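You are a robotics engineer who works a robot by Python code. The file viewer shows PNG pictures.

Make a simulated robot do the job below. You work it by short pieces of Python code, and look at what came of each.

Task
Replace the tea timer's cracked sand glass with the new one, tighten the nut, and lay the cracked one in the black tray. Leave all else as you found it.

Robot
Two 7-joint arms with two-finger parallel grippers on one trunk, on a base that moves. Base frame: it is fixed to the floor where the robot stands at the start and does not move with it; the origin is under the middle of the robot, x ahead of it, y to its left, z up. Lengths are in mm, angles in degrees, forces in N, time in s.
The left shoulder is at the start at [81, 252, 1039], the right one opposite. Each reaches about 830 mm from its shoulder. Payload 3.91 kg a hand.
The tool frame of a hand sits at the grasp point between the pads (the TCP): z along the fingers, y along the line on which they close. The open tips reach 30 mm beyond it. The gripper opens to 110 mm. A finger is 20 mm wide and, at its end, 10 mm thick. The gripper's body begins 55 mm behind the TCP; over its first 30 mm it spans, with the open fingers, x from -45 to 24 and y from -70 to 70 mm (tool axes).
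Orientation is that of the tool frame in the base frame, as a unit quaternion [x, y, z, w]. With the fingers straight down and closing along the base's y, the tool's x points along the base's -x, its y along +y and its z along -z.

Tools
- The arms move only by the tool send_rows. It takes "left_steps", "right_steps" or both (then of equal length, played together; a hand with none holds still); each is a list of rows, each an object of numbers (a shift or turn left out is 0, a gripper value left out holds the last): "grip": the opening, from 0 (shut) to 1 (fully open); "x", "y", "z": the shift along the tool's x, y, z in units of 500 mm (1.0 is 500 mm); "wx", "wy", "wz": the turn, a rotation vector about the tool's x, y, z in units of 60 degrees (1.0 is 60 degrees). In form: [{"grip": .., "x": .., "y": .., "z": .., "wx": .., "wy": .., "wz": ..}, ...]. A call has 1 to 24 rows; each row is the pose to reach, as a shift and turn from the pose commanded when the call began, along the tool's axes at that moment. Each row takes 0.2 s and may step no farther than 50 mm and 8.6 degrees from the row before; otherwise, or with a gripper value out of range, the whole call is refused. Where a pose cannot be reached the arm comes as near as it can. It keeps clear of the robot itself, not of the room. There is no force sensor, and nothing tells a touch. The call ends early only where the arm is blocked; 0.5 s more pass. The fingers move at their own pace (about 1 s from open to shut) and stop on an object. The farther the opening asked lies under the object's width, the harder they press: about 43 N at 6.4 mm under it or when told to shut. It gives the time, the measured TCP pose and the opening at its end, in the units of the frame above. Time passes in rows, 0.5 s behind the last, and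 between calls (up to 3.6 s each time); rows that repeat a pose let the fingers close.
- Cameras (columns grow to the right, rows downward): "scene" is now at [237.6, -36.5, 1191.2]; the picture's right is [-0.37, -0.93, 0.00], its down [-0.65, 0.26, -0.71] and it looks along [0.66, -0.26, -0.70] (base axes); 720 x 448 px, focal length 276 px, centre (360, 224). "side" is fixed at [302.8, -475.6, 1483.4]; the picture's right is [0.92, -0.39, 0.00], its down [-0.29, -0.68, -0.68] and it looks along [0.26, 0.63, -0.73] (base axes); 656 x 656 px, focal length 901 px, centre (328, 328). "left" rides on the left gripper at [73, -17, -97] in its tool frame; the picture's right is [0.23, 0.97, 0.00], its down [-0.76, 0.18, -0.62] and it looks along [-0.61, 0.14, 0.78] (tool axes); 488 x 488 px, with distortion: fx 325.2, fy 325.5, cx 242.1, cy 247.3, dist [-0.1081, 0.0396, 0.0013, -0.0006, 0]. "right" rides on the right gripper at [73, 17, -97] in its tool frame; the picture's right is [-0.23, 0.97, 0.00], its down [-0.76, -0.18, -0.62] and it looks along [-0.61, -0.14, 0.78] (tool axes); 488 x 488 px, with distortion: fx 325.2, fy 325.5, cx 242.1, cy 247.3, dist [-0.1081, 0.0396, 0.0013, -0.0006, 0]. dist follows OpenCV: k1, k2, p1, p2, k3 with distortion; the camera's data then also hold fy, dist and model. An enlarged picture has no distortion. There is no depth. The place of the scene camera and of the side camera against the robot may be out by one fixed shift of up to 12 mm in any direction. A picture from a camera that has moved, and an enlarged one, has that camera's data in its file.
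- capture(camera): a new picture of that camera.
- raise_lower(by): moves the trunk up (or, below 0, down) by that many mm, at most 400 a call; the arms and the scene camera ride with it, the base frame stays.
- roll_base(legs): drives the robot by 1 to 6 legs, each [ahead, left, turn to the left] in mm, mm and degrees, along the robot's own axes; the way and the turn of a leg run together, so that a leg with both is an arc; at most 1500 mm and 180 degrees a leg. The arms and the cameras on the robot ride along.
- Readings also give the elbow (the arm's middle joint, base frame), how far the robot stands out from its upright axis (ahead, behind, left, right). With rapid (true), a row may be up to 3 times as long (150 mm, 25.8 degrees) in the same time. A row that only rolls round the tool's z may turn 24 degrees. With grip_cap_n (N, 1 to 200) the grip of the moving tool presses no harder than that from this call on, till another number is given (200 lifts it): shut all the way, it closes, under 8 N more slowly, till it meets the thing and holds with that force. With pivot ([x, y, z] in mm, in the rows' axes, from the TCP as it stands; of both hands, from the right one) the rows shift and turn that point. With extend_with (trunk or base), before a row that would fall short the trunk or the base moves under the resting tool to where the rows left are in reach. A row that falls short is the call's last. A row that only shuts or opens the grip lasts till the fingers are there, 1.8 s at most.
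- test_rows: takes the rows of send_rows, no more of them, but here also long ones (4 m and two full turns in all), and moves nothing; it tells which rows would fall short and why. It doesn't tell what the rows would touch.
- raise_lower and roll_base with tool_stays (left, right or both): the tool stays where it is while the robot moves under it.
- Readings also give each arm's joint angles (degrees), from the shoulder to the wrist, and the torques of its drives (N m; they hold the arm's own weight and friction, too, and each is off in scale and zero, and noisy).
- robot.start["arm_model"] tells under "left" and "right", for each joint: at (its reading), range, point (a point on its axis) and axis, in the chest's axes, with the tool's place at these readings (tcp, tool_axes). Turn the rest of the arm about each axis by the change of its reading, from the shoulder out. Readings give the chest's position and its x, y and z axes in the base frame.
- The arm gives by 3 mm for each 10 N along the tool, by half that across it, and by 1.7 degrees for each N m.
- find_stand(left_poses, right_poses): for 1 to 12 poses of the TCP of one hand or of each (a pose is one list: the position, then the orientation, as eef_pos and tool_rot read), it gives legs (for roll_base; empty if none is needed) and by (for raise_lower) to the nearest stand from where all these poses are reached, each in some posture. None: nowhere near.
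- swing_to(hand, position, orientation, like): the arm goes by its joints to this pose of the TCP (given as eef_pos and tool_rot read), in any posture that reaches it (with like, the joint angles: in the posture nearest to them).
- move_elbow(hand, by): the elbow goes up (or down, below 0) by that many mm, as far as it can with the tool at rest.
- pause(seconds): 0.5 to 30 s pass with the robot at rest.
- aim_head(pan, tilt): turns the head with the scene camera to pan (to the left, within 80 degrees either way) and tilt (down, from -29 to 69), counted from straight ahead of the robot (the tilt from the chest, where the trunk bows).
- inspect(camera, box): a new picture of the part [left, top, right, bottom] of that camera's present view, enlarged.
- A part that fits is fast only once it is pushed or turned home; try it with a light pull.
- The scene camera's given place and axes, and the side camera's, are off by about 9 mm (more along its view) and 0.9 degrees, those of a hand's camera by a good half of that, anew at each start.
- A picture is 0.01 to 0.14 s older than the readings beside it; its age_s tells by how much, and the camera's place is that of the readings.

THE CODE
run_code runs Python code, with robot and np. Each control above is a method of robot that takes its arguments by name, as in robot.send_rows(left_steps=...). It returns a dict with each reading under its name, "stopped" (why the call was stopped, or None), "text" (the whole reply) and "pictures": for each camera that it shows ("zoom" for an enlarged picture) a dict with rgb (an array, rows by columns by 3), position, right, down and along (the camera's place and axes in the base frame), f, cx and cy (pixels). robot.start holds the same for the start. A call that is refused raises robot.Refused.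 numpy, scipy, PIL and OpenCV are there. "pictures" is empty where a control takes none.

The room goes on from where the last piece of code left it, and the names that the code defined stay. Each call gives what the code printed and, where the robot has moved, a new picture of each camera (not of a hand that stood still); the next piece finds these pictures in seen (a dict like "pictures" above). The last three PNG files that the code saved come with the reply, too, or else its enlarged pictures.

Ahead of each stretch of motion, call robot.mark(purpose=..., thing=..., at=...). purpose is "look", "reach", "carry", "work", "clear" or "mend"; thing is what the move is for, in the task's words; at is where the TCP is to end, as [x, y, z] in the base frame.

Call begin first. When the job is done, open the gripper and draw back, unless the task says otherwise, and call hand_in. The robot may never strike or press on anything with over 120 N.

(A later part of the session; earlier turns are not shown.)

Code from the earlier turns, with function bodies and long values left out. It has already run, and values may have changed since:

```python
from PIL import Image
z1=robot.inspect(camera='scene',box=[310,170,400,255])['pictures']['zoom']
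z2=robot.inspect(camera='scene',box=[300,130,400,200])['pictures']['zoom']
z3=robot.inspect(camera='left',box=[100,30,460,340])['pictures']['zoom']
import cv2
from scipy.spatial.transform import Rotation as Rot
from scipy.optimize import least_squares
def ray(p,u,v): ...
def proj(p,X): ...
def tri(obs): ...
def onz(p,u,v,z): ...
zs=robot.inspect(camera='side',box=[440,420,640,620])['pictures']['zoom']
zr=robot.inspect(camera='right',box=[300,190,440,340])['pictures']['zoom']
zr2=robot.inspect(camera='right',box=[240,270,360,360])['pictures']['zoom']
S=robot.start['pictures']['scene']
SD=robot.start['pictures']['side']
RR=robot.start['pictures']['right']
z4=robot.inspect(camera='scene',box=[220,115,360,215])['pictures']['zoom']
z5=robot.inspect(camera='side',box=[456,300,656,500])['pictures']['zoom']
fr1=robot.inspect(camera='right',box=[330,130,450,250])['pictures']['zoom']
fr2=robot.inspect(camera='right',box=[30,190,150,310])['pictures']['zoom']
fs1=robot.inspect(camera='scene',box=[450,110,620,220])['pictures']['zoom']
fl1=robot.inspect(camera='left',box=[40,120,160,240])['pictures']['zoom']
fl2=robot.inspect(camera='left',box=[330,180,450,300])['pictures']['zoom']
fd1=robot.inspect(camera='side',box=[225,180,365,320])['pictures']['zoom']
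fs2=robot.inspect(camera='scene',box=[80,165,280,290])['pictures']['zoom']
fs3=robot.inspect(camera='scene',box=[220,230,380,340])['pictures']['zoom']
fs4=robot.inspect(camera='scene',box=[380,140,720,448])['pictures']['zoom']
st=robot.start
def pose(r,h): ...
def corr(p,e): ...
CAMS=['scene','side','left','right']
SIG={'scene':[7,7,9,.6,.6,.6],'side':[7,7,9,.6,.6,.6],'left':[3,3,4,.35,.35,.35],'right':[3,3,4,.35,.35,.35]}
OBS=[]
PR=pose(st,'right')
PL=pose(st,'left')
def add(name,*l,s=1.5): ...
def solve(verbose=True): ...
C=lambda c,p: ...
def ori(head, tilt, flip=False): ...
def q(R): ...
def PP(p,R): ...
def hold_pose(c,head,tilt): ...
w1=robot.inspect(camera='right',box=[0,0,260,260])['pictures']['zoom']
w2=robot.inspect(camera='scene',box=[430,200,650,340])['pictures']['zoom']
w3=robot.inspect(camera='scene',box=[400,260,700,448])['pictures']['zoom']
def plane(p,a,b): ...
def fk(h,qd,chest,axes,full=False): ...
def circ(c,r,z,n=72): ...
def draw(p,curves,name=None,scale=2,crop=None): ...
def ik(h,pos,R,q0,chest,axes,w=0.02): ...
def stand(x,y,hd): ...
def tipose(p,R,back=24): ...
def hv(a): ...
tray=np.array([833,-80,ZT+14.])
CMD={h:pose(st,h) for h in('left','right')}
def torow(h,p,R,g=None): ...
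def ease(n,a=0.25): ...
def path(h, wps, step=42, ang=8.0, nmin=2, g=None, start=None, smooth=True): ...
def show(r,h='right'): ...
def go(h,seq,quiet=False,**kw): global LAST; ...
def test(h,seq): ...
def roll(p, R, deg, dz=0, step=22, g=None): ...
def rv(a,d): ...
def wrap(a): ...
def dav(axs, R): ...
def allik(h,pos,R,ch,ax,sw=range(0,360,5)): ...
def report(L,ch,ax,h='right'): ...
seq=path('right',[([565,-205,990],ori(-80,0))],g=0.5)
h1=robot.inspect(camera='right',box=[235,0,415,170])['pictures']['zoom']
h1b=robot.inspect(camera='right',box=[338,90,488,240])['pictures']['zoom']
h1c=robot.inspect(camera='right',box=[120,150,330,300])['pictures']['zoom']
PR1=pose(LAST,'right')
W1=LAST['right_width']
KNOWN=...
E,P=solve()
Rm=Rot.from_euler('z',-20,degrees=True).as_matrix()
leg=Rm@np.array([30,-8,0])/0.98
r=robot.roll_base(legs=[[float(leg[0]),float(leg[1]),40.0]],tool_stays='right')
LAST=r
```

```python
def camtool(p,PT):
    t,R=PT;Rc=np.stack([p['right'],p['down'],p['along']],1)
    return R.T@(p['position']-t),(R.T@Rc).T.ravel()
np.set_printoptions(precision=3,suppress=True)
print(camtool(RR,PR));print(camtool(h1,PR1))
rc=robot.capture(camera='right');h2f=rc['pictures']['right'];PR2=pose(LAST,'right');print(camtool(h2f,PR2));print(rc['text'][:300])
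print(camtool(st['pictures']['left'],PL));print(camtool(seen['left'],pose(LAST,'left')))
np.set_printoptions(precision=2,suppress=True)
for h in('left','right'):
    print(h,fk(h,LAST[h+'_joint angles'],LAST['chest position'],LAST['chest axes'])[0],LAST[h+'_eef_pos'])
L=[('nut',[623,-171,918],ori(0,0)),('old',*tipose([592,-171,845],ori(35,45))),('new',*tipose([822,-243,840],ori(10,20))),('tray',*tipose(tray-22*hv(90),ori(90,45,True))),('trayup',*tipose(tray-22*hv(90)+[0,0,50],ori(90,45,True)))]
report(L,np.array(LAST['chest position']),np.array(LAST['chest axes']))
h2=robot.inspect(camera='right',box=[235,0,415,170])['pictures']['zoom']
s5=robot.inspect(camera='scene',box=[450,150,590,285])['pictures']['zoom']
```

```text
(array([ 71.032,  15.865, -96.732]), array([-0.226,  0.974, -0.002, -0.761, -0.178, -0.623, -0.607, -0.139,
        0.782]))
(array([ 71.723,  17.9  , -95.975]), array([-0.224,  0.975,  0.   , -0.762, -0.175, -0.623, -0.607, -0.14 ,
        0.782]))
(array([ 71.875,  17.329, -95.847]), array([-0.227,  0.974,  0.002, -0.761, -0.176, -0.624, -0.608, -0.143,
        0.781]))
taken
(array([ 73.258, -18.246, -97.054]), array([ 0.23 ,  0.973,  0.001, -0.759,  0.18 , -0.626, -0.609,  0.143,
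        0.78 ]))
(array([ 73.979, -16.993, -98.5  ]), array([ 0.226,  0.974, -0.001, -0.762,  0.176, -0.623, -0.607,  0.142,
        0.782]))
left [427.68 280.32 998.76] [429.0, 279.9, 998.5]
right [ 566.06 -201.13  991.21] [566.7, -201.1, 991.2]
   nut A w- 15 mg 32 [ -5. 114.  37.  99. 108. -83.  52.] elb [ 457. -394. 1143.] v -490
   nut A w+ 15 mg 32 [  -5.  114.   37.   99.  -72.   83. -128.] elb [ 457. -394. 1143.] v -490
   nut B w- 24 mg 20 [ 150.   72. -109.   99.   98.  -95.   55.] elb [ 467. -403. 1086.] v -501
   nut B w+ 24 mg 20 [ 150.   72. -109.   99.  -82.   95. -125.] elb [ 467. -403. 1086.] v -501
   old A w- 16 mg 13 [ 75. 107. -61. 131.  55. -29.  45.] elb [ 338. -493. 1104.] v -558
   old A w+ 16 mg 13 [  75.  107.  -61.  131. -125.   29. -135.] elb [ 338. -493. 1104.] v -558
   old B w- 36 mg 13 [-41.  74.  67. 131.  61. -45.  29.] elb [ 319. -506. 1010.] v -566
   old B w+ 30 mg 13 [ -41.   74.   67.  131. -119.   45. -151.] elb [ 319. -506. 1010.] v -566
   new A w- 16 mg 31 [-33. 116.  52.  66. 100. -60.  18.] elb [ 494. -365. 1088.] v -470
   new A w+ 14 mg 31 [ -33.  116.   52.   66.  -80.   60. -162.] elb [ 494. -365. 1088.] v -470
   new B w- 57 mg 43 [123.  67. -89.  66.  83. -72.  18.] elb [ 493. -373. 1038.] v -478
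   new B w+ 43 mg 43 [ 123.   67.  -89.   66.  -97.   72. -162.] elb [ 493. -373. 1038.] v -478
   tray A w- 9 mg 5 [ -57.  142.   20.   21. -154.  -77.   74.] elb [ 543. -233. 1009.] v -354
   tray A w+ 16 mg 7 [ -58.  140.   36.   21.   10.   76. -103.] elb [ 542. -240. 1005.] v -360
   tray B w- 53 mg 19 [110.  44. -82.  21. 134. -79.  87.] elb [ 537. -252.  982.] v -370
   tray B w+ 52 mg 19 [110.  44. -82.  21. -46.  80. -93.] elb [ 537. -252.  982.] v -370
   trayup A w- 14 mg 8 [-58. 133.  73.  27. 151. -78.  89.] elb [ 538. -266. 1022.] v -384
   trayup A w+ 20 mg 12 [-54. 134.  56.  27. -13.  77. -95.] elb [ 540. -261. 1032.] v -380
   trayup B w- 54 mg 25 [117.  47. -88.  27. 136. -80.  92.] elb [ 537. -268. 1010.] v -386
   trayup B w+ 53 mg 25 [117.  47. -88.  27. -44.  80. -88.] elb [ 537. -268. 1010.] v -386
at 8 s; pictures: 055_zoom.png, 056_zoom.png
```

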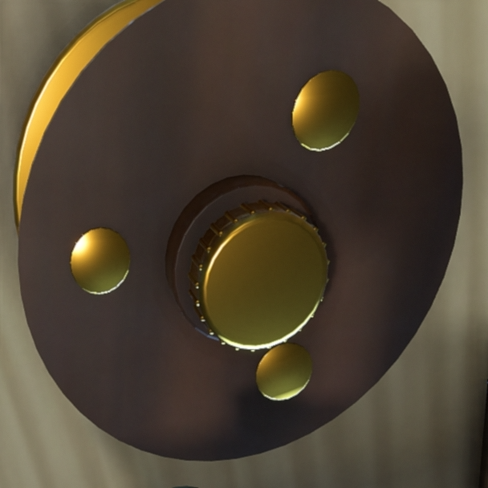

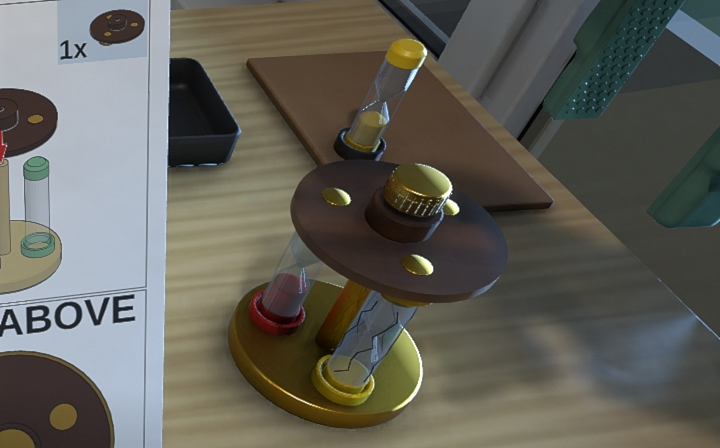

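```python
def orth(R):
    U_,_,Vt=np.linalg.svd(R);return U_@Vt
MNT={'right':(np.array([73,17,-97.]),orth(np.array([[-.2278,.9737,0],[-.7611,-.1781,-.6236],[-.6073,-.1421,.7817]]).T)),
     'left':(np.array([73,-17,-97.]),orth(np.array([[.2278,.9737,0],[-.7611,.1781,-.6236],[-.6073,.1421,.7817]]).T))}
def campose(p): return np.array(p['position'],float),orth(np.stack([p['right'],p['down'],p['along']],1))
def fuse(h,p,PT):
    c,Rc=campose(p);m,Rm=MNT[h];R2=Rc@Rm.T;R=orth(R2+PT[1]);return (c-R@m+PT[0])/2,R
STN={}   # name -> (cam, pose)
PICST={} # id(pic) -> station
KEEP=[]
def station(name,cam,pics,PT=None):
    STN[name]=(cam,fuse(cam,pics[0],PT) if cam in MNT else campose(pics[0]))
    for p in pics:PICST[id(p)]=name;KEEP.append(p)
station('r0','right',[RR,zr,zr2,fr1,fr2,w1],PR);station('l0','left',[z3,fl1,fl2],PL)
station('s0','scene',[S,z1,z2,z4,fs1,fs2,fs3,fs4,w2,w3]);station('d0','side',[SD,zs,z5,fd1])
station('r1','right',[h1,h1b,h1c],PR1);station('r2','right',[h2,h2f],PR2);station('s2','scene',[s5])
add('ydot',('right',h2,100,261),('scene',s5,418,265));add('rdot',('right',h2,326,110),('scene',s5,336,197));add('gdot',('right',h2,284,372));add('nut',('right',h2,265,278),('scene',s5,421,180),s=2)
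add('matc',('scene',s5,552,201),s=3)
add('gtop',('scene',z2,369,94),('scene',s5,408,47),s=2)
def mkcam(p,cam,base,e,d):
    t,R=base
    t=t+d[:3];R=Rot.from_rotvec(np.radians(d[3:])).as_matrix()@R
    if cam in MNT: c=t+R@MNT[cam][0];Rc=R@MNT[cam][1]
    else: c,Rc=t,R
    o={k:p[k] for k in('f','fy','cx','cy','dist','rgb') if k in p}
    o['position']=c+Rc@e[:3];o['right'],o['down'],o['along']=(Rc@Rot.from_rotvec(np.radians(e[3:])).as_matrix()).T
    o['tool']=(t,R);return o
SSIG={'s2':[1.5,1.5,.7,.1,.1,.25]}
def solve(verbose=True,only=None):
    global E,D,P,FG
    names=sorted({o[2] for o in OBS});sn=list(STN);k0=27+6*len(sn)
    X0=[tri([(o[1],o[3],o[4]) for o in OBS if o[2]==n])[0] for n in names]
    ix={n:i for i,n in enumerate(names)}
    def res(x):
        E={c:x[6*i:6*i+6] for i,c in enumerate(CAMS)};hw,dy,dz=x[24:27];D={s:x[27+6*i:33+6*i] for i,s in enumerate(sn)};P=x[k0:].reshape(-1,3)
        r=[E[c]/SIG[c] for c in CAMS]+[[(hw-10)/.7,dy/1.0,dz/1.5]]+[D[s]/SSIG.get(s,[.5,.5,.5,.1,.1,.1]) for s in sn]
        cache={}
        def cc(p):
            if id(p) not in cache:
                s=PICST[id(p)];cache[id(p)]=mkcam(p,STN[s][0],STN[s][1],E[STN[s][0]],D[s])
            return cache[id(p)]
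        for c,p,(t,R),(sx,y,z),u,v,s in KNOWN:
            if c in MNT:t,R=cc(p)['tool']
            else:s=s*2
            r.append((proj(cc(p),t+R@np.array([sx*hw,y+np.sign(y)*dy,z+dz]))[0]-[u,v])/s)
        for c,p,n,u,v,s in OBS:
            r.append((proj(cc(p),P[ix[n]])[0]-[u,v])/s)
        return np.concatenate(r)
    s=least_squares(res,np.r_[np.zeros(24),10,0,0,np.zeros(6*len(sn)),np.ravel(X0)],loss='soft_l1',f_scale=2,max_nfev=25)
    x=s.x;E={c:x[6*i:6*i+6] for i,c in enumerate(CAMS)};D={s_:x[27+6*i:33+6*i] for i,s_ in enumerate(sn)};FG=x[24:27]
    sd=np.sqrt(np.diag(np.linalg.inv(s.jac.T@s.jac)))
    P={n:x[k0+3*i:k0+3+3*i] for i,n in enumerate(names)}
    if verbose:
        for i,c in enumerate(CAMS):print(c,E[c],sd[6*i:6*i+6])
        print('hw,dy,dz',x[24:27],sd[24:27])
        for s_ in sn:print(s_,D[s_])
        for i,n in enumerate(names):
            if n[0]!='s' or n=='stud':print(n,P[n],sd[k0+3*i:k0+3+3*i])
        r=res(x)[k0:].reshape(-1,2)
        for o,q_ in zip([(k[0],k[3]) for k in KNOWN]+[(o[0],o[2]) for o in OBS],r):
            if np.abs(q_).max()>1.5:print('res',o,q_)
def CC(p):
    s=PICST[id(p)];return mkcam(p,STN[s][0],STN[s][1],E[STN[s][0]],D.get(s,np.zeros(6)))
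solve()
```

```text
scene [-0.85 -6.28  0.59 -0.38 -0.06  0.26] [2.2  2.13 1.44 0.28 0.24 0.16]
side [ 3.64 -6.7  -4.88  0.2   0.37 -0.18] [4.94 5.2  3.01 0.37 0.36 0.24]
left [-3.1   2.4   4.58 -0.05  0.02 -0.14] [0.81 1.07 1.37 0.27 0.27 0.12]
right [ 6.3  -3.77  8.2   0.3  -0.23  0.1 ] [0.49 0.97 1.37 0.2  0.17 0.1 ]
hw,dy,dz [ 9.64  0.65 -0.76] [0.11 0.34 1.38]
r0 [-0.1   0.12 -0.02 -0.04 -0.02  0.05]
l0 [ 0.02  0.16 -0.    0.02 -0.    0.  ]
s0 [ 0.13  0.03  0.04  0.01 -0.    0.03]
d0 [ 0.02  0.01  0.03  0.   -0.01 -0.  ]
r1 [ 0.06 -0.29  0.07  0.02  0.   -0.04]
r2 [-0.11 -0.15  0.02 -0.    0.01  0.01]
s2 [-0.73 -0.79 -0.04 -0.01  0.01 -0.24]
gdot [ 639.14 -198.44  871.59] [0.62 0.6  2.03]
gtop [ 818.6 -242.1  857.8] [9.18 3.86 5.96]
matc [ 777.94 -361.98  766.41] [2.58 1.89 3.68]
matc2 [ 746.53 -225.9   766.89] [2.22 1.16 3.82]
nut [ 624.22 -170.89  898.34] [0.6  0.57 1.96]
rdot [ 639.   -144.47  872.94] [0.69 0.56 2.12]
tcorner [ 509.54 -455.64  758.31] [1.16 1.66 2.82]
ydot [ 592.92 -171.16  871.51] [0.49 0.53 1.9 ]
res ('right', (-1, -55, 30)) [ 0.23 -1.71]
res ('scene', 'tcorner') [ 1.56 -0.85]
at 8 s; pictures: none, as the robot has not moved
```

```python
CMD['right']=fuse('right',h2f,PR2);CMD['left']=pose(LAST,'left')
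print(CMD['right'][0])
seq=path('right',[([618,-174,965],ori(-100,0)),([624,-171,940],ori(-103,0))],step=30,g=0.42)
r=test('right',seq)
if 'short' not in r['text']:
    robot.mark(purpose='reach',thing='nut',at=[624,-171,916])
    r=go('right',seq)
    h3=robot.inspect(camera='right',box=[130,80,370,320])['pictures']['zoom'];PR3=pose(LAST,'right');W3=LAST['right_width']
    s6=robot.inspect(camera='scene',box=[470,160,600,260])['pictures']['zoom']
```

```text
[ 566.93 -201.64  990.64]
every row is in reach
right t 9.1 stop None pos [ 622.3 -169.9  939.7] err [-1.7  1.1 -0.3] rot err [-0.09 -0.07  0.25] w 46.5
  q [-9.1, 105.7, 50.7, 109.3, 103.0, -92.7, 162.9] tq [12.2, 6.49, 8.33, -1.35, 0.01, -0.14, 0.05] elb [444.0, -423.0, 1112.7] chest [76.8, 22.9, 1050.0]
at 9 s; pictures: scene, right, side, 059_zoom.png, 060_zoom.png
```

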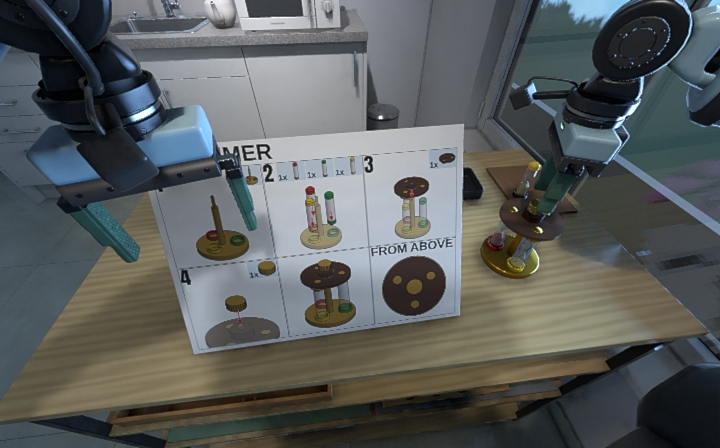

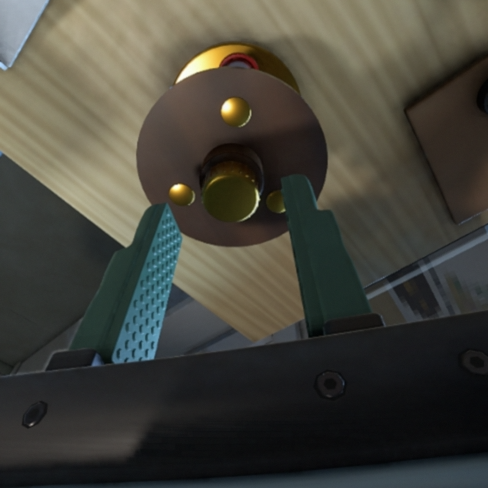

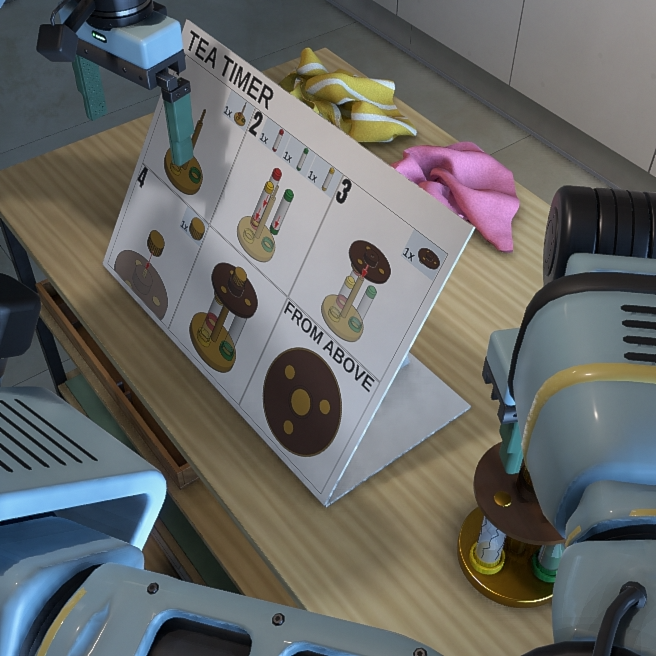

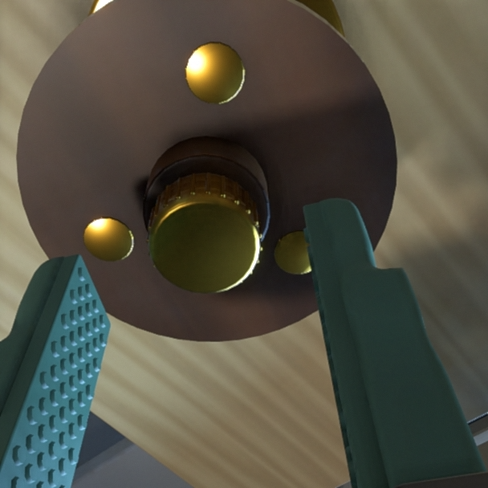

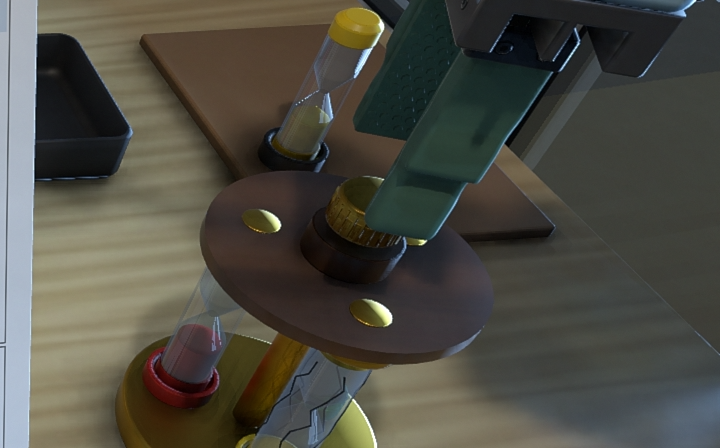

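```python
h3f=seen['right'];station('r3','right',[h3,h3f],PR3)
PICST[id(s6)]='s2';KEEP.append(s6)
add('ydot',('right',h3,109,239));add('rdot',('right',h3,215,72));add('nut',('right',h3,204,245),s=2)
add('matc',('right',h3f,456,225));add('matc2',('right',h3f,406,111));add('tcorner',('right',h3f,252,342))
KNOWN+=[('right',h3,PR3,(1,-W3/2,30),80,255,2),('right',h3,PR3,(-1,-W3/2,30),110,323,2),('right',h3,PR3,(1,W3/2,30),304,207,2),('scene',s6,STN['r3'][1],(1,W3/2,30),354,127,2)]
solve()
c=CC(h3);t,R=c['tool'];print('tool',t,'nut in tool',R.T@(P['nut']-t))
cT=(P['ydot']+P['gdot']+P['rdot'])/3;print(cT,R.T@(cT-t))
zp=cT[2]-.7
cs=[circ(cT,49.5,zp),circ(cT,15.5,zp,36),circ(cT,15.5,zp+12,36),circ(cT,12.5,P['nut'][2],36),circ(cT,13,zp+13,36)]
draw(c,cs,'a.png');draw(CC(h2),cs,'b.png');
```

```text
scene [-1.1  -5.84  0.49 -0.35 -0.03  0.25] [2.08 2.05 1.42 0.25 0.23 0.16]
side [ 2.18 -6.53 -4.47  0.21  0.48 -0.22] [4.9  5.17 2.87 0.37 0.36 0.23]
left [-3.15  2.39  4.39 -0.06  0.03 -0.14] [0.79 1.06 1.29 0.27 0.27 0.12]
right [ 6.37 -3.82  8.04  0.28 -0.24  0.07] [0.44 0.94 1.29 0.17 0.15 0.1 ]
hw,dy,dz [ 9.63  0.75 -0.7 ] [0.1  0.27 1.37]
r0 [-0.12  0.15 -0.03 -0.03 -0.02  0.04]
l0 [ 0.03  0.17  0.    0.02 -0.   -0.  ]
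s0 [ 0.16  0.04  0.05  0.01 -0.01  0.02]
d0 [ 0.02  0.01  0.04  0.   -0.01 -0.  ]
r1 [-0.04 -0.27  0.17  0.03 -0.01 -0.07]
r2 [-0.17 -0.17  0.04 -0.    0.01  0.  ]
s2 [-0.95 -1.01 -0.06 -0.01  0.02 -0.18]
r3 [ 0.04 -0.11 -0.2   0.   -0.3   0.04]
gdot [ 639.06 -198.4   871.68] [0.49 0.51 1.75]
gtop [ 829.08 -246.39  851.83] [9.63 4.08 5.96]
matc [ 777.29 -361.7   767.25] [1.88 1.63 2.9 ]
matc2 [ 747.26 -226.17  766.52] [1.61 1.05 3.03]
nut [ 623.9  -170.81  898.8 ] [0.43 0.49 1.67]
rdot [ 639.17 -144.43  872.5 ] [0.46 0.47 1.74]
tcorner [ 509.05 -454.99  759.23] [1.05 1.53 2.48]
ydot [ 592.84 -171.11  871.53] [0.4  0.44 1.64]
res ('right', (-1, -55, 30)) [ 0.08 -1.95]
res ('side', 'rdot') [0.59 1.76]
res ('scene', 'tcorner') [ 1.53 -0.88]
tool [ 622.92 -170.52  939.45] nut in tool [-0.05  0.73 40.65]
[ 623.69 -171.31  871.91] [-0.57  0.45 67.55]
at 9 s; pictures: a.png, b.png
```

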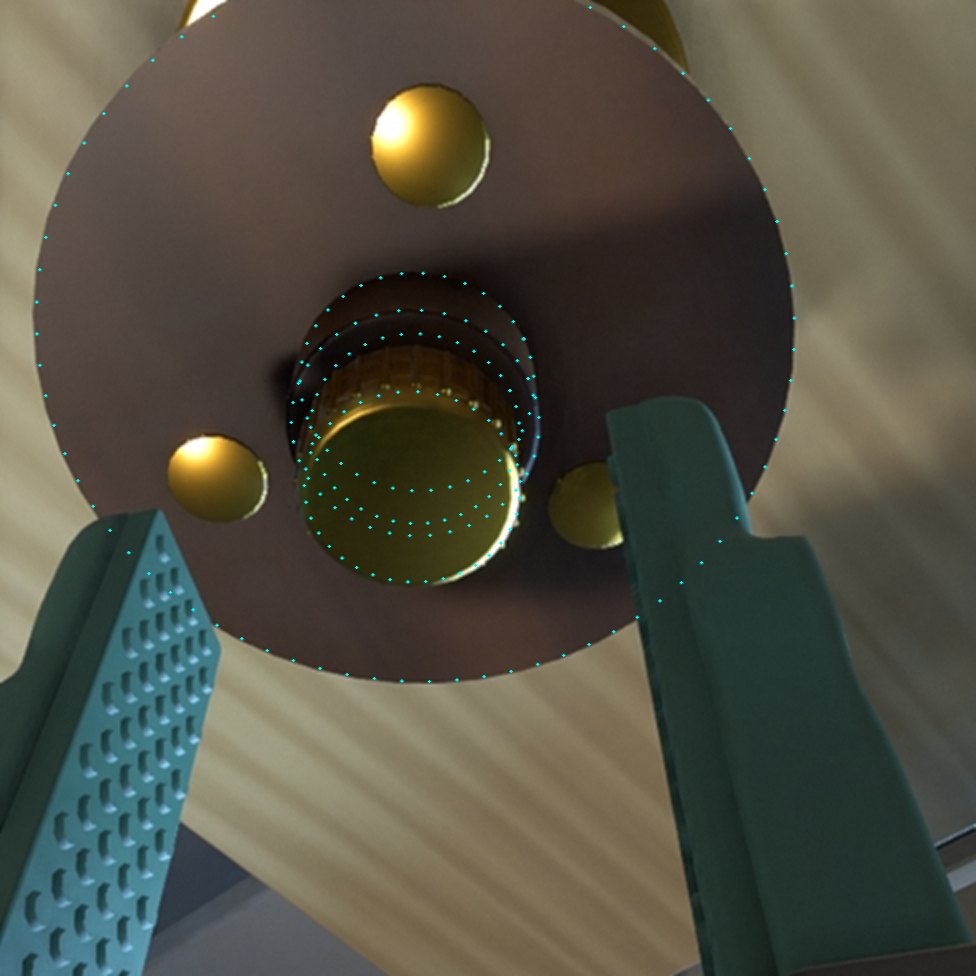

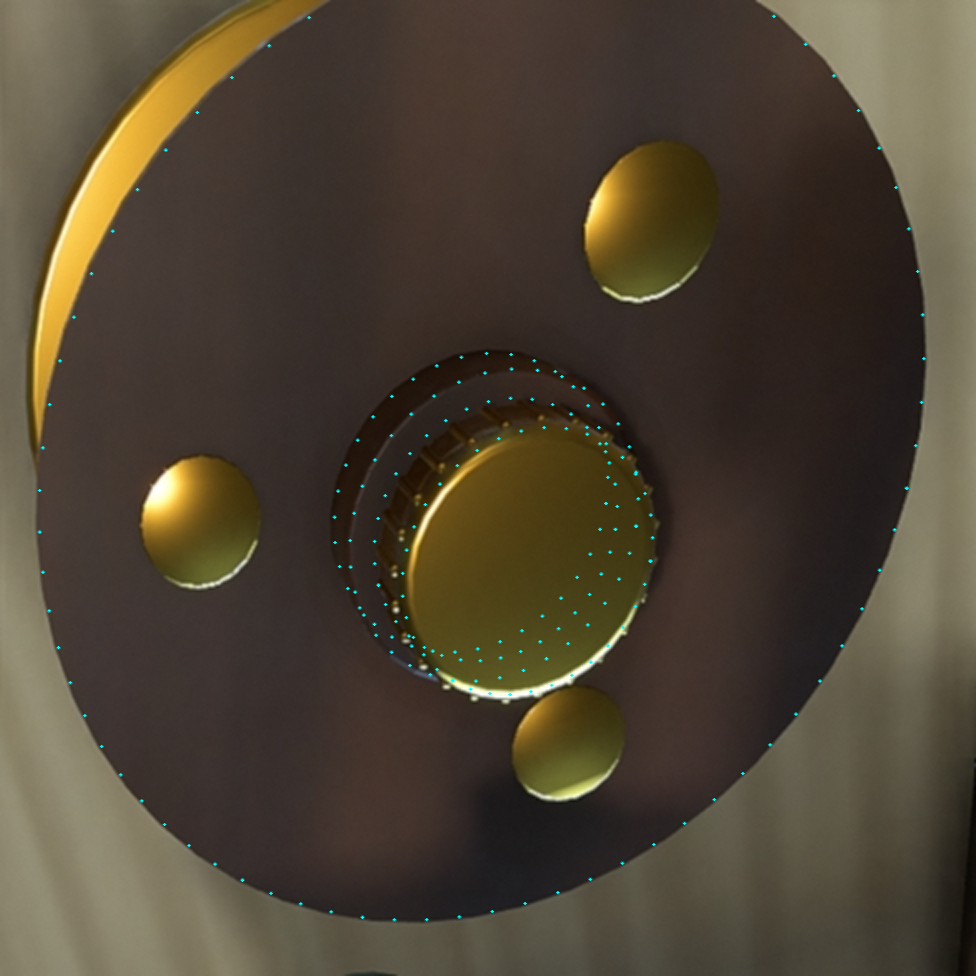

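```python
CMD['right']=(t.copy(),CMD['right'][1])
AX=np.array([623.7,-171.1]);Rn=ori(-103,0);ZN=916.0
pn=np.r_[AX,ZN]
robot.mark(purpose='reach',thing='nut',at=[float(a) for a in pn])
seq=path('right',[(pn,Rn)],step=12,g=0.36)+[(pn,Rn,0.0)]
r=go('right',seq)
g0f=robot.inspect(camera='right',box=[130,80,370,320])['pictures']['zoom']
```

```text
right t 10.4 stop None pos [ 623.1 -171.5  916.8] err [-0.6 -0.4  0.8] rot err [-0.09 -0.07  0.18] w 24.9
  q [-10.7, 105.1, 49.0, 110.2, 101.2, -89.8, 163.0] tq [12.01, 6.3, 8.35, -0.96, -0.19, 0.0, 0.02] elb [446.8, -418.6, 1102.6] chest [76.7, 22.9, 1050.0]
at 10 s; pictures: scene, right, side, 063_zoom.png
```

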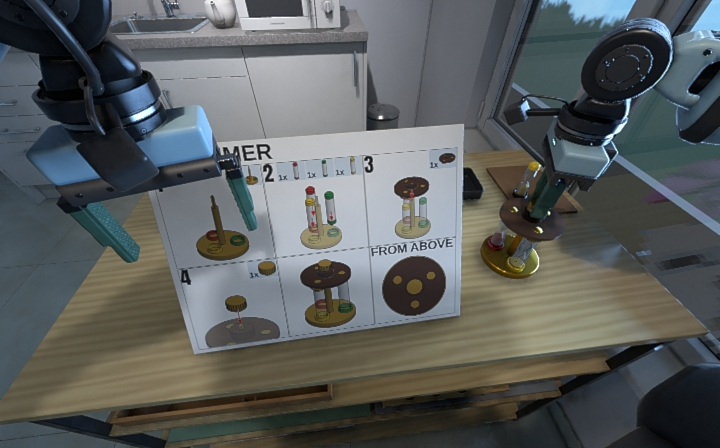

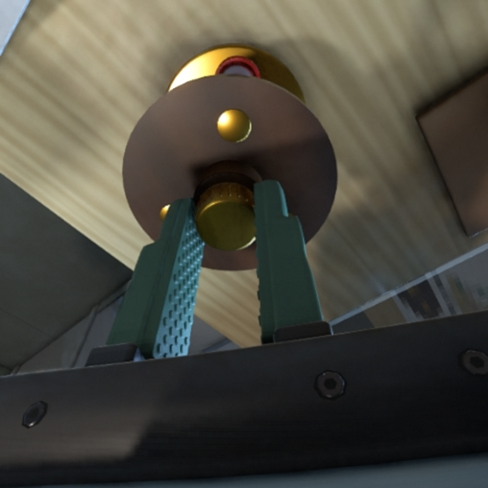

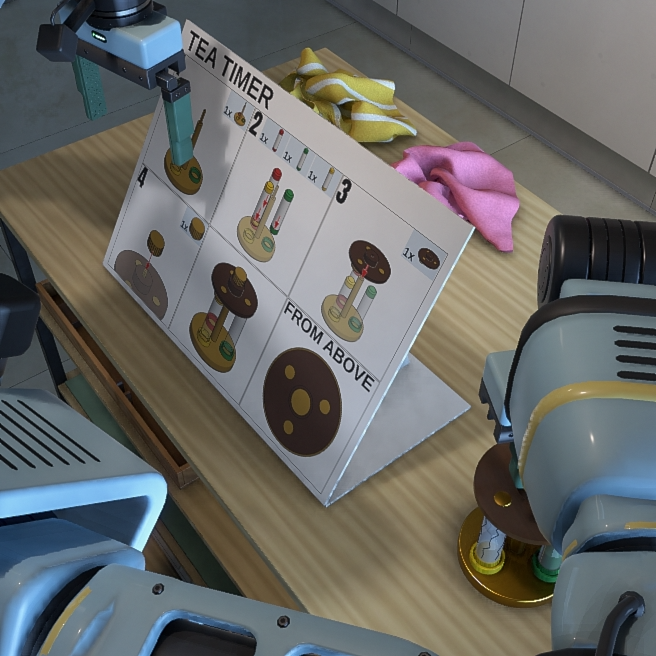

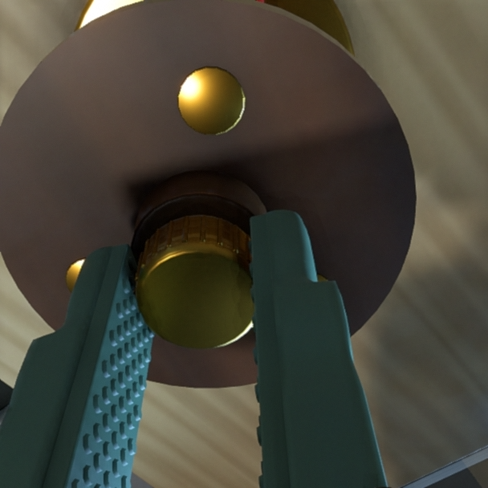

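```python
def side_zoom(): return robot.inspect(camera='side',box=[440,470,590,620])['pictures']['zoom']
def scene_zoom(): return robot.inspect(camera='scene',box=[460,185,600,285])['pictures']['zoom']
def shift(a,b,box):
    x0,y0,x1,y1=box;A=cv2.cvtColor(a['rgb'],cv2.COLOR_RGB2GRAY);B=cv2.cvtColor(b['rgb'],cv2.COLOR_RGB2GRAY)
    m=cv2.matchTemplate(b['rgb'],np.ascontiguousarray(a['rgb'][y0:y1,x0:x1]),cv2.TM_CCOEFF_NORMED);_,s,_,(x,y)=cv2.minMaxLoc(m)
    def sub(l,c,r_):return 0.5*(l-r_)/(l-2*c+r_)
    try: return round(x-x0+sub(*m[y,x-1:x+2]),1),round(y-y0+sub(*m[y-1:y+2,x]),1),round(s,2)
    except Exception: return x-x0,y-y0,s
d_ref=side_zoom();s_ref=scene_zoom()
robot.mark(purpose='work',thing='nut',at=[float(a) for a in pn])
HD=-103
seq=[(pn+[0,0,-2],ori(HD+2,0),None),(pn+[0,0,-2.5],ori(HD+10,0),None),(pn+[0,0,-2.5],ori(HD+20,0),None)];HD+=20
r=go('right',seq)
d1=side_zoom();s1=scene_zoom()
Image.fromarray(np.hstack([d_ref['rgb'],d1['rgb']])).save('a.png');Image.fromarray(np.hstack([s_ref['rgb'],s1['rgb']])).save('b.png')
```

```text
right t 11.4 stop None pos [ 623.  -171.5  916.8] err [-0.7 -0.4  3.3] rot err [-0.16 -0.01 -0.19] w 24.8
  q [-10.7, 105.2, 48.8, 110.1, 101.3, -89.7, 143.3] tq [10.38, 6.25, 6.8, -1.0, -0.37, 0.65, -0.05] elb [446.8, -418.6, 1102.6] chest [75.9, 22.4, 1049.9]
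at 11 s; pictures: scene, right, side, a.png, b.png
```

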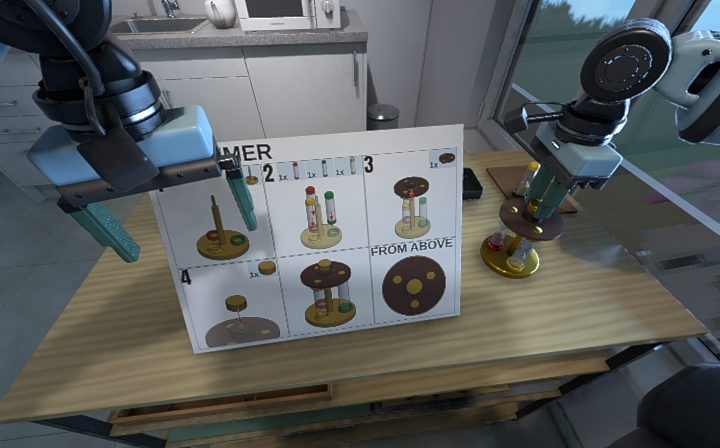

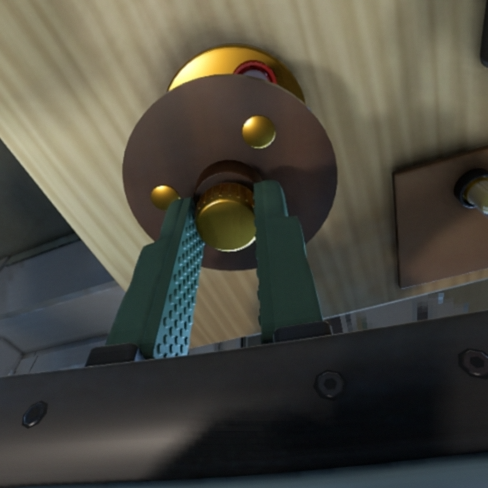

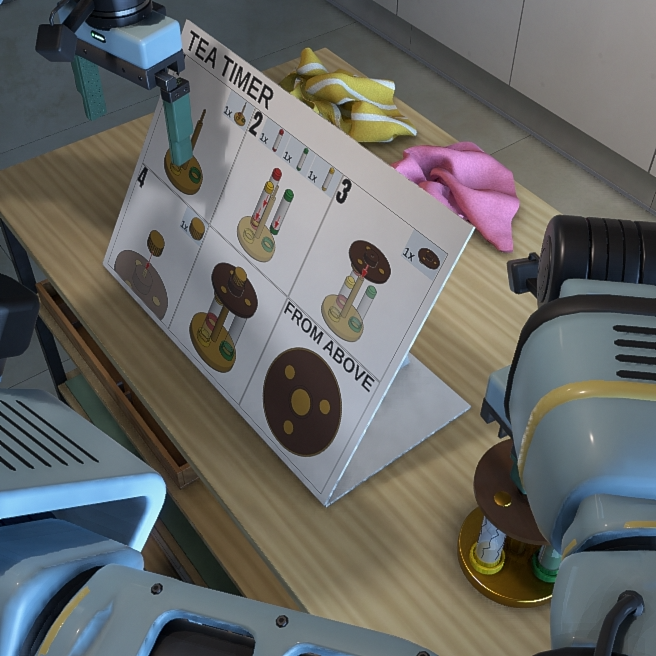

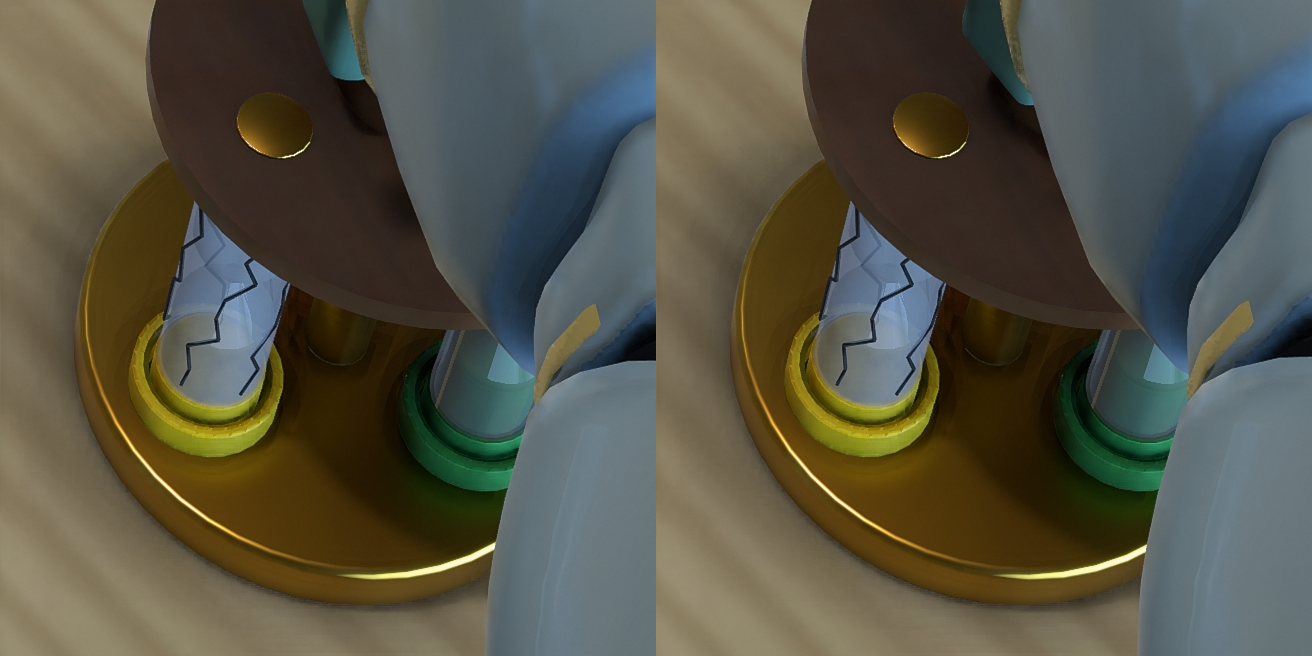

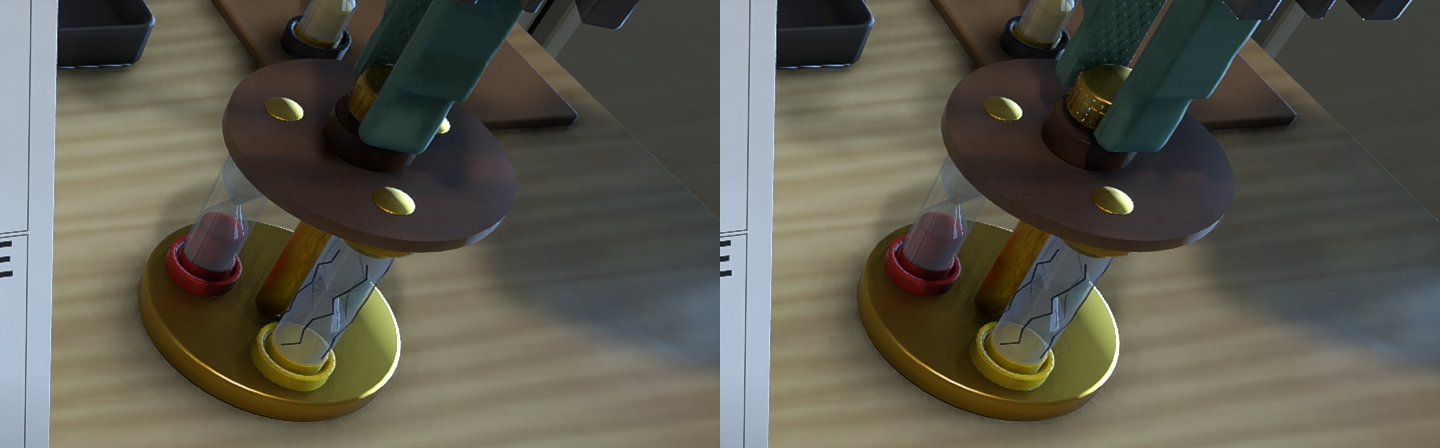

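```python
def hz(): return robot.inspect(camera='right',box=[130,80,370,320])['pictures']['zoom']
g1f=hz()
seq=roll(pn+[0,0,-2],ori(HD,0),305,dz=2.5,step=21)
r=test('right',seq)
if 'short' not in r['text']:
    r=go('right',seq);HD+=305
    g2f=hz();PRg2=pose(LAST,'right');d2=side_zoom();s2_=scene_zoom()
    Image.fromarray(np.hstack([g0f['rgb'],g1f['rgb'],g2f['rgb']])).save('a.png');Image.fromarray(np.hstack([s1['rgb'],s2_['rgb']])).save('b.png')
    print(shift(d_ref,d2,(120,300,300,470)))
```

```text
right hand would fall short: row 10, 11, 12, 13, 14, 15, 16 (row 10: joint 2, 7 at its end (1 is at the shoulder); short by 2.0 mm and 111.0 degrees; another posture of the arm reaches the last pose; with extend_with the robot looks for a place from which the rows are in reach)
at 11 s; pictures: scene, side, 071_zoom.png
```

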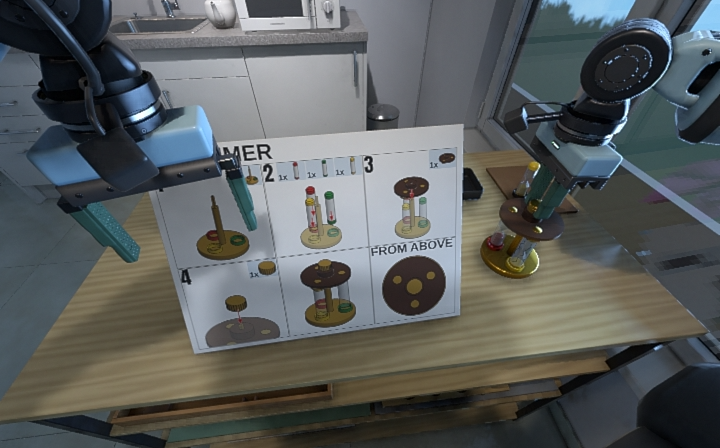

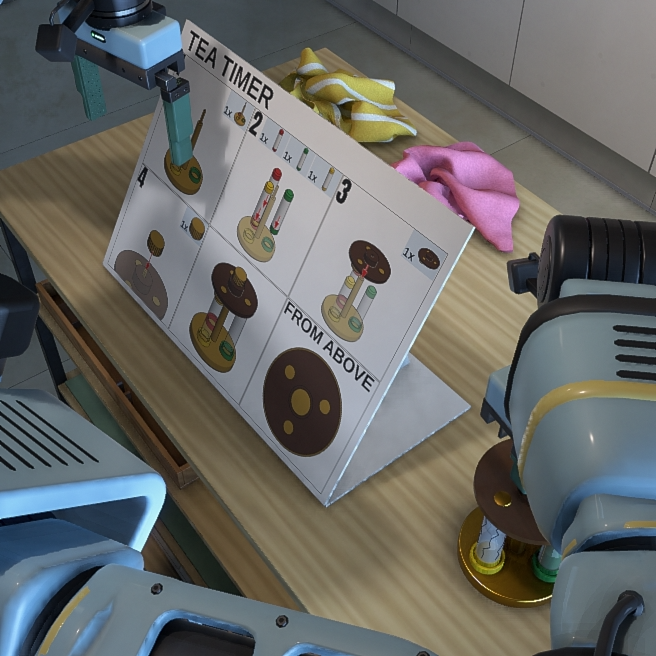

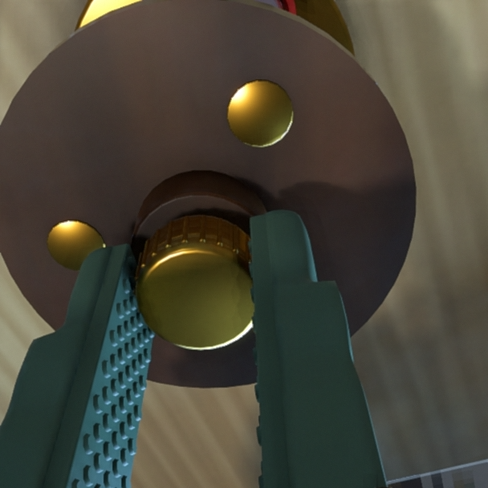

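```python
def torows(h,seq):
    out=[];prev=np.zeros(3)
    for c in seq:
        r=torow(h,*c);w=np.array([r['wx'],r['wy'],r['wz']]);n=np.linalg.norm(w)
        if n>1e-6:
            cand=[w,w*(n-6)/n,w*(n+6)/n];w=min(cand,key=lambda a:np.linalg.norm(a-prev))
        prev=w;r['wx'],r['wy'],r['wz']=[float(a) for a in w];out.append(r)
    return out
def go(h,seq,quiet=False,**kw):
    global LAST
    for i in range(0,len(seq),24):
        ch=seq[i:i+24]
        r=robot.send_rows(**{h+'_steps':torows(h,ch)},**kw);LAST=r
        CMD[h]=(np.array(ch[-1][0],float),ch[-1][1])
        if r['stopped'] or 'short' in r['text']:
            print('!!',r['text']);show(r,h);return r
    if not quiet:show(r,h)
    return r
def test(h,seq):
    r=robot.test_rows(**{h+'_steps':torows(h,seq)});print(r['text']);return r
r=test('right',seq)
if 'short' not in r['text']:
    r=go('right',seq);HD+=305
    g2f=hz();PRg2=pose(LAST,'right');d2=side_zoom();s2_=scene_zoom()
    Image.fromarray(np.hstack([g0f['rgb'],g1f['rgb'],g2f['rgb']])).save('a.png');Image.fromarray(np.hstack([s1['rgb'],s2_['rgb']])).save('b.png')
    print(shift(d_ref,d2,(120,300,300,470)))
```

```text
every row is in reach
right t 14.9 stop None pos [ 623.5 -171.2  917.6] err [-0.2 -0.1  1.1] rot err [-0.19  0.17 -0.16] w 24.8
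  q [-17.9, 103.9, 58.0, 109.9, 100.1, -92.5, -161.5] tq [11.63, 5.94, 7.74, -1.32, -0.38, 0.36, -0.05] elb [445.6, -425.0, 1090.7] chest [76.5, 23.1, 1048.1]
(np.float32(0.2), np.float32(-0.1), 1.0)
at 15 s; pictures: scene, right, side, a.png, b.png
```

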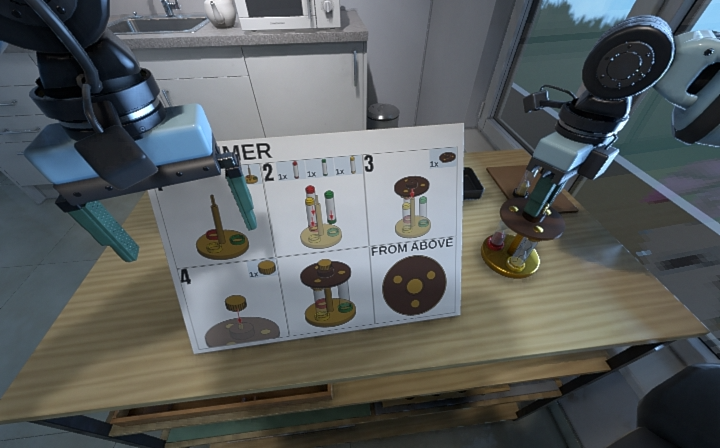

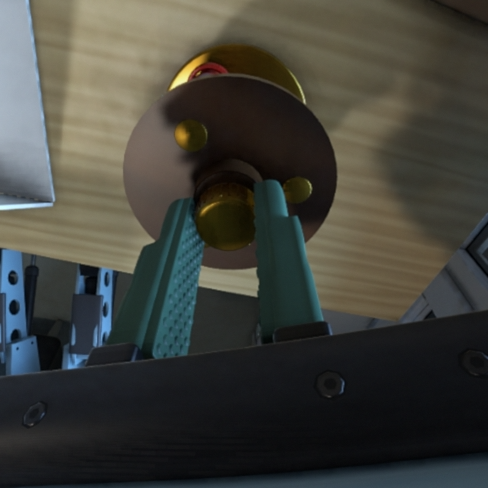

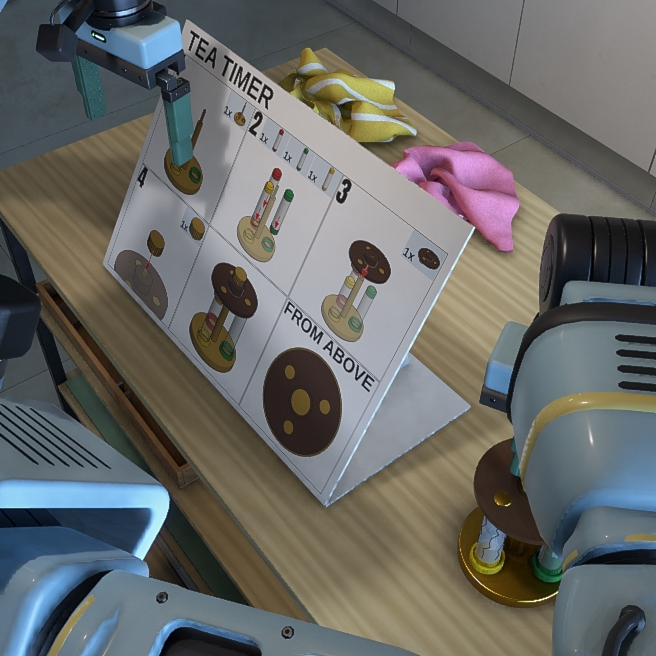

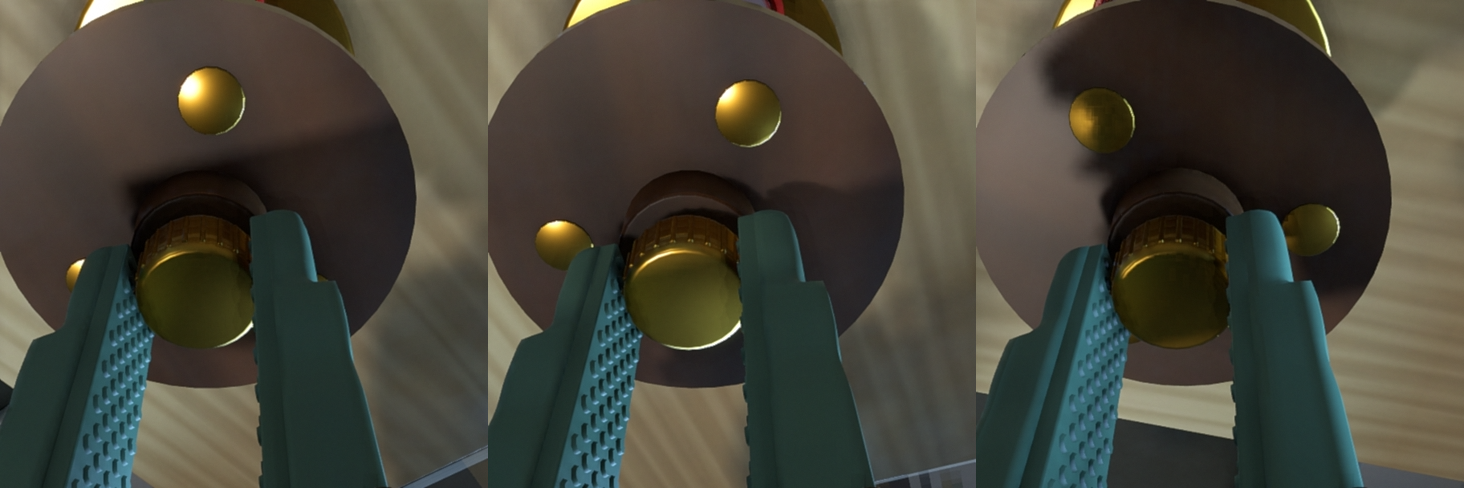

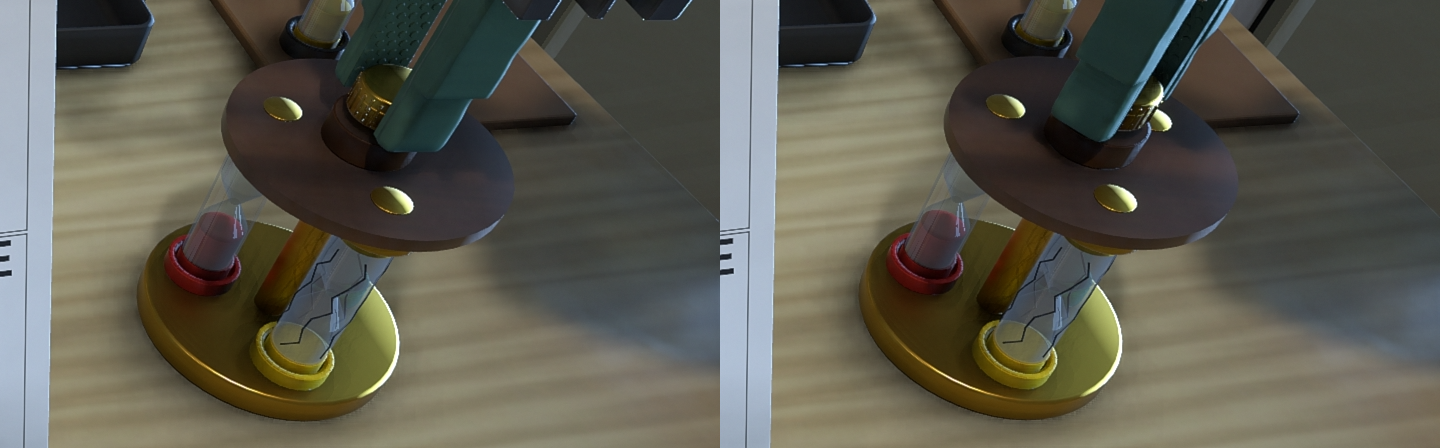

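```python
p=CMD['right'][0]+[0,0,3.0]
r=go('right',[(p,ori(HD,0),None)])
g3f=hz();d3=side_zoom()
Image.fromarray(np.hstack([g2f['rgb'],g3f['rgb']])).save('a.png')
print('base',shift(d2,d3,(120,300,300,470)),'plate',shift(d2,d3,(220,80,330,170)),'dot in hand cam',shift(g2f,g3f,(85,80,170,160)),'nut',shift(g2f,g3f,(150,220,240,340)))
```

```text
right t 15.2 stop None pos [ 623.8 -171.2  917.7] err [ 0.1 -0.1 -1.8] rot err [-0.19  0.17  0.09] w 24.8
  q [-17.8, 103.9, 58.0, 109.9, 100.2, -92.7, -161.7] tq [14.49, 6.44, 9.46, -1.98, -0.31, 0.02, -0.09] elb [445.6, -425.0, 1090.7] chest [76.3, 22.9, 1047.3]
base (np.float32(0.1), np.float32(-0.1), 1.0) plate (np.float32(0.1), np.float32(-0.1), 0.96) dot in hand cam (np.float32(0.6), np.float32(0.3), 0.98) nut (np.float32(0.0), np.float32(0.0), 0.99)
at 15 s; pictures: scene, side, a.png
```

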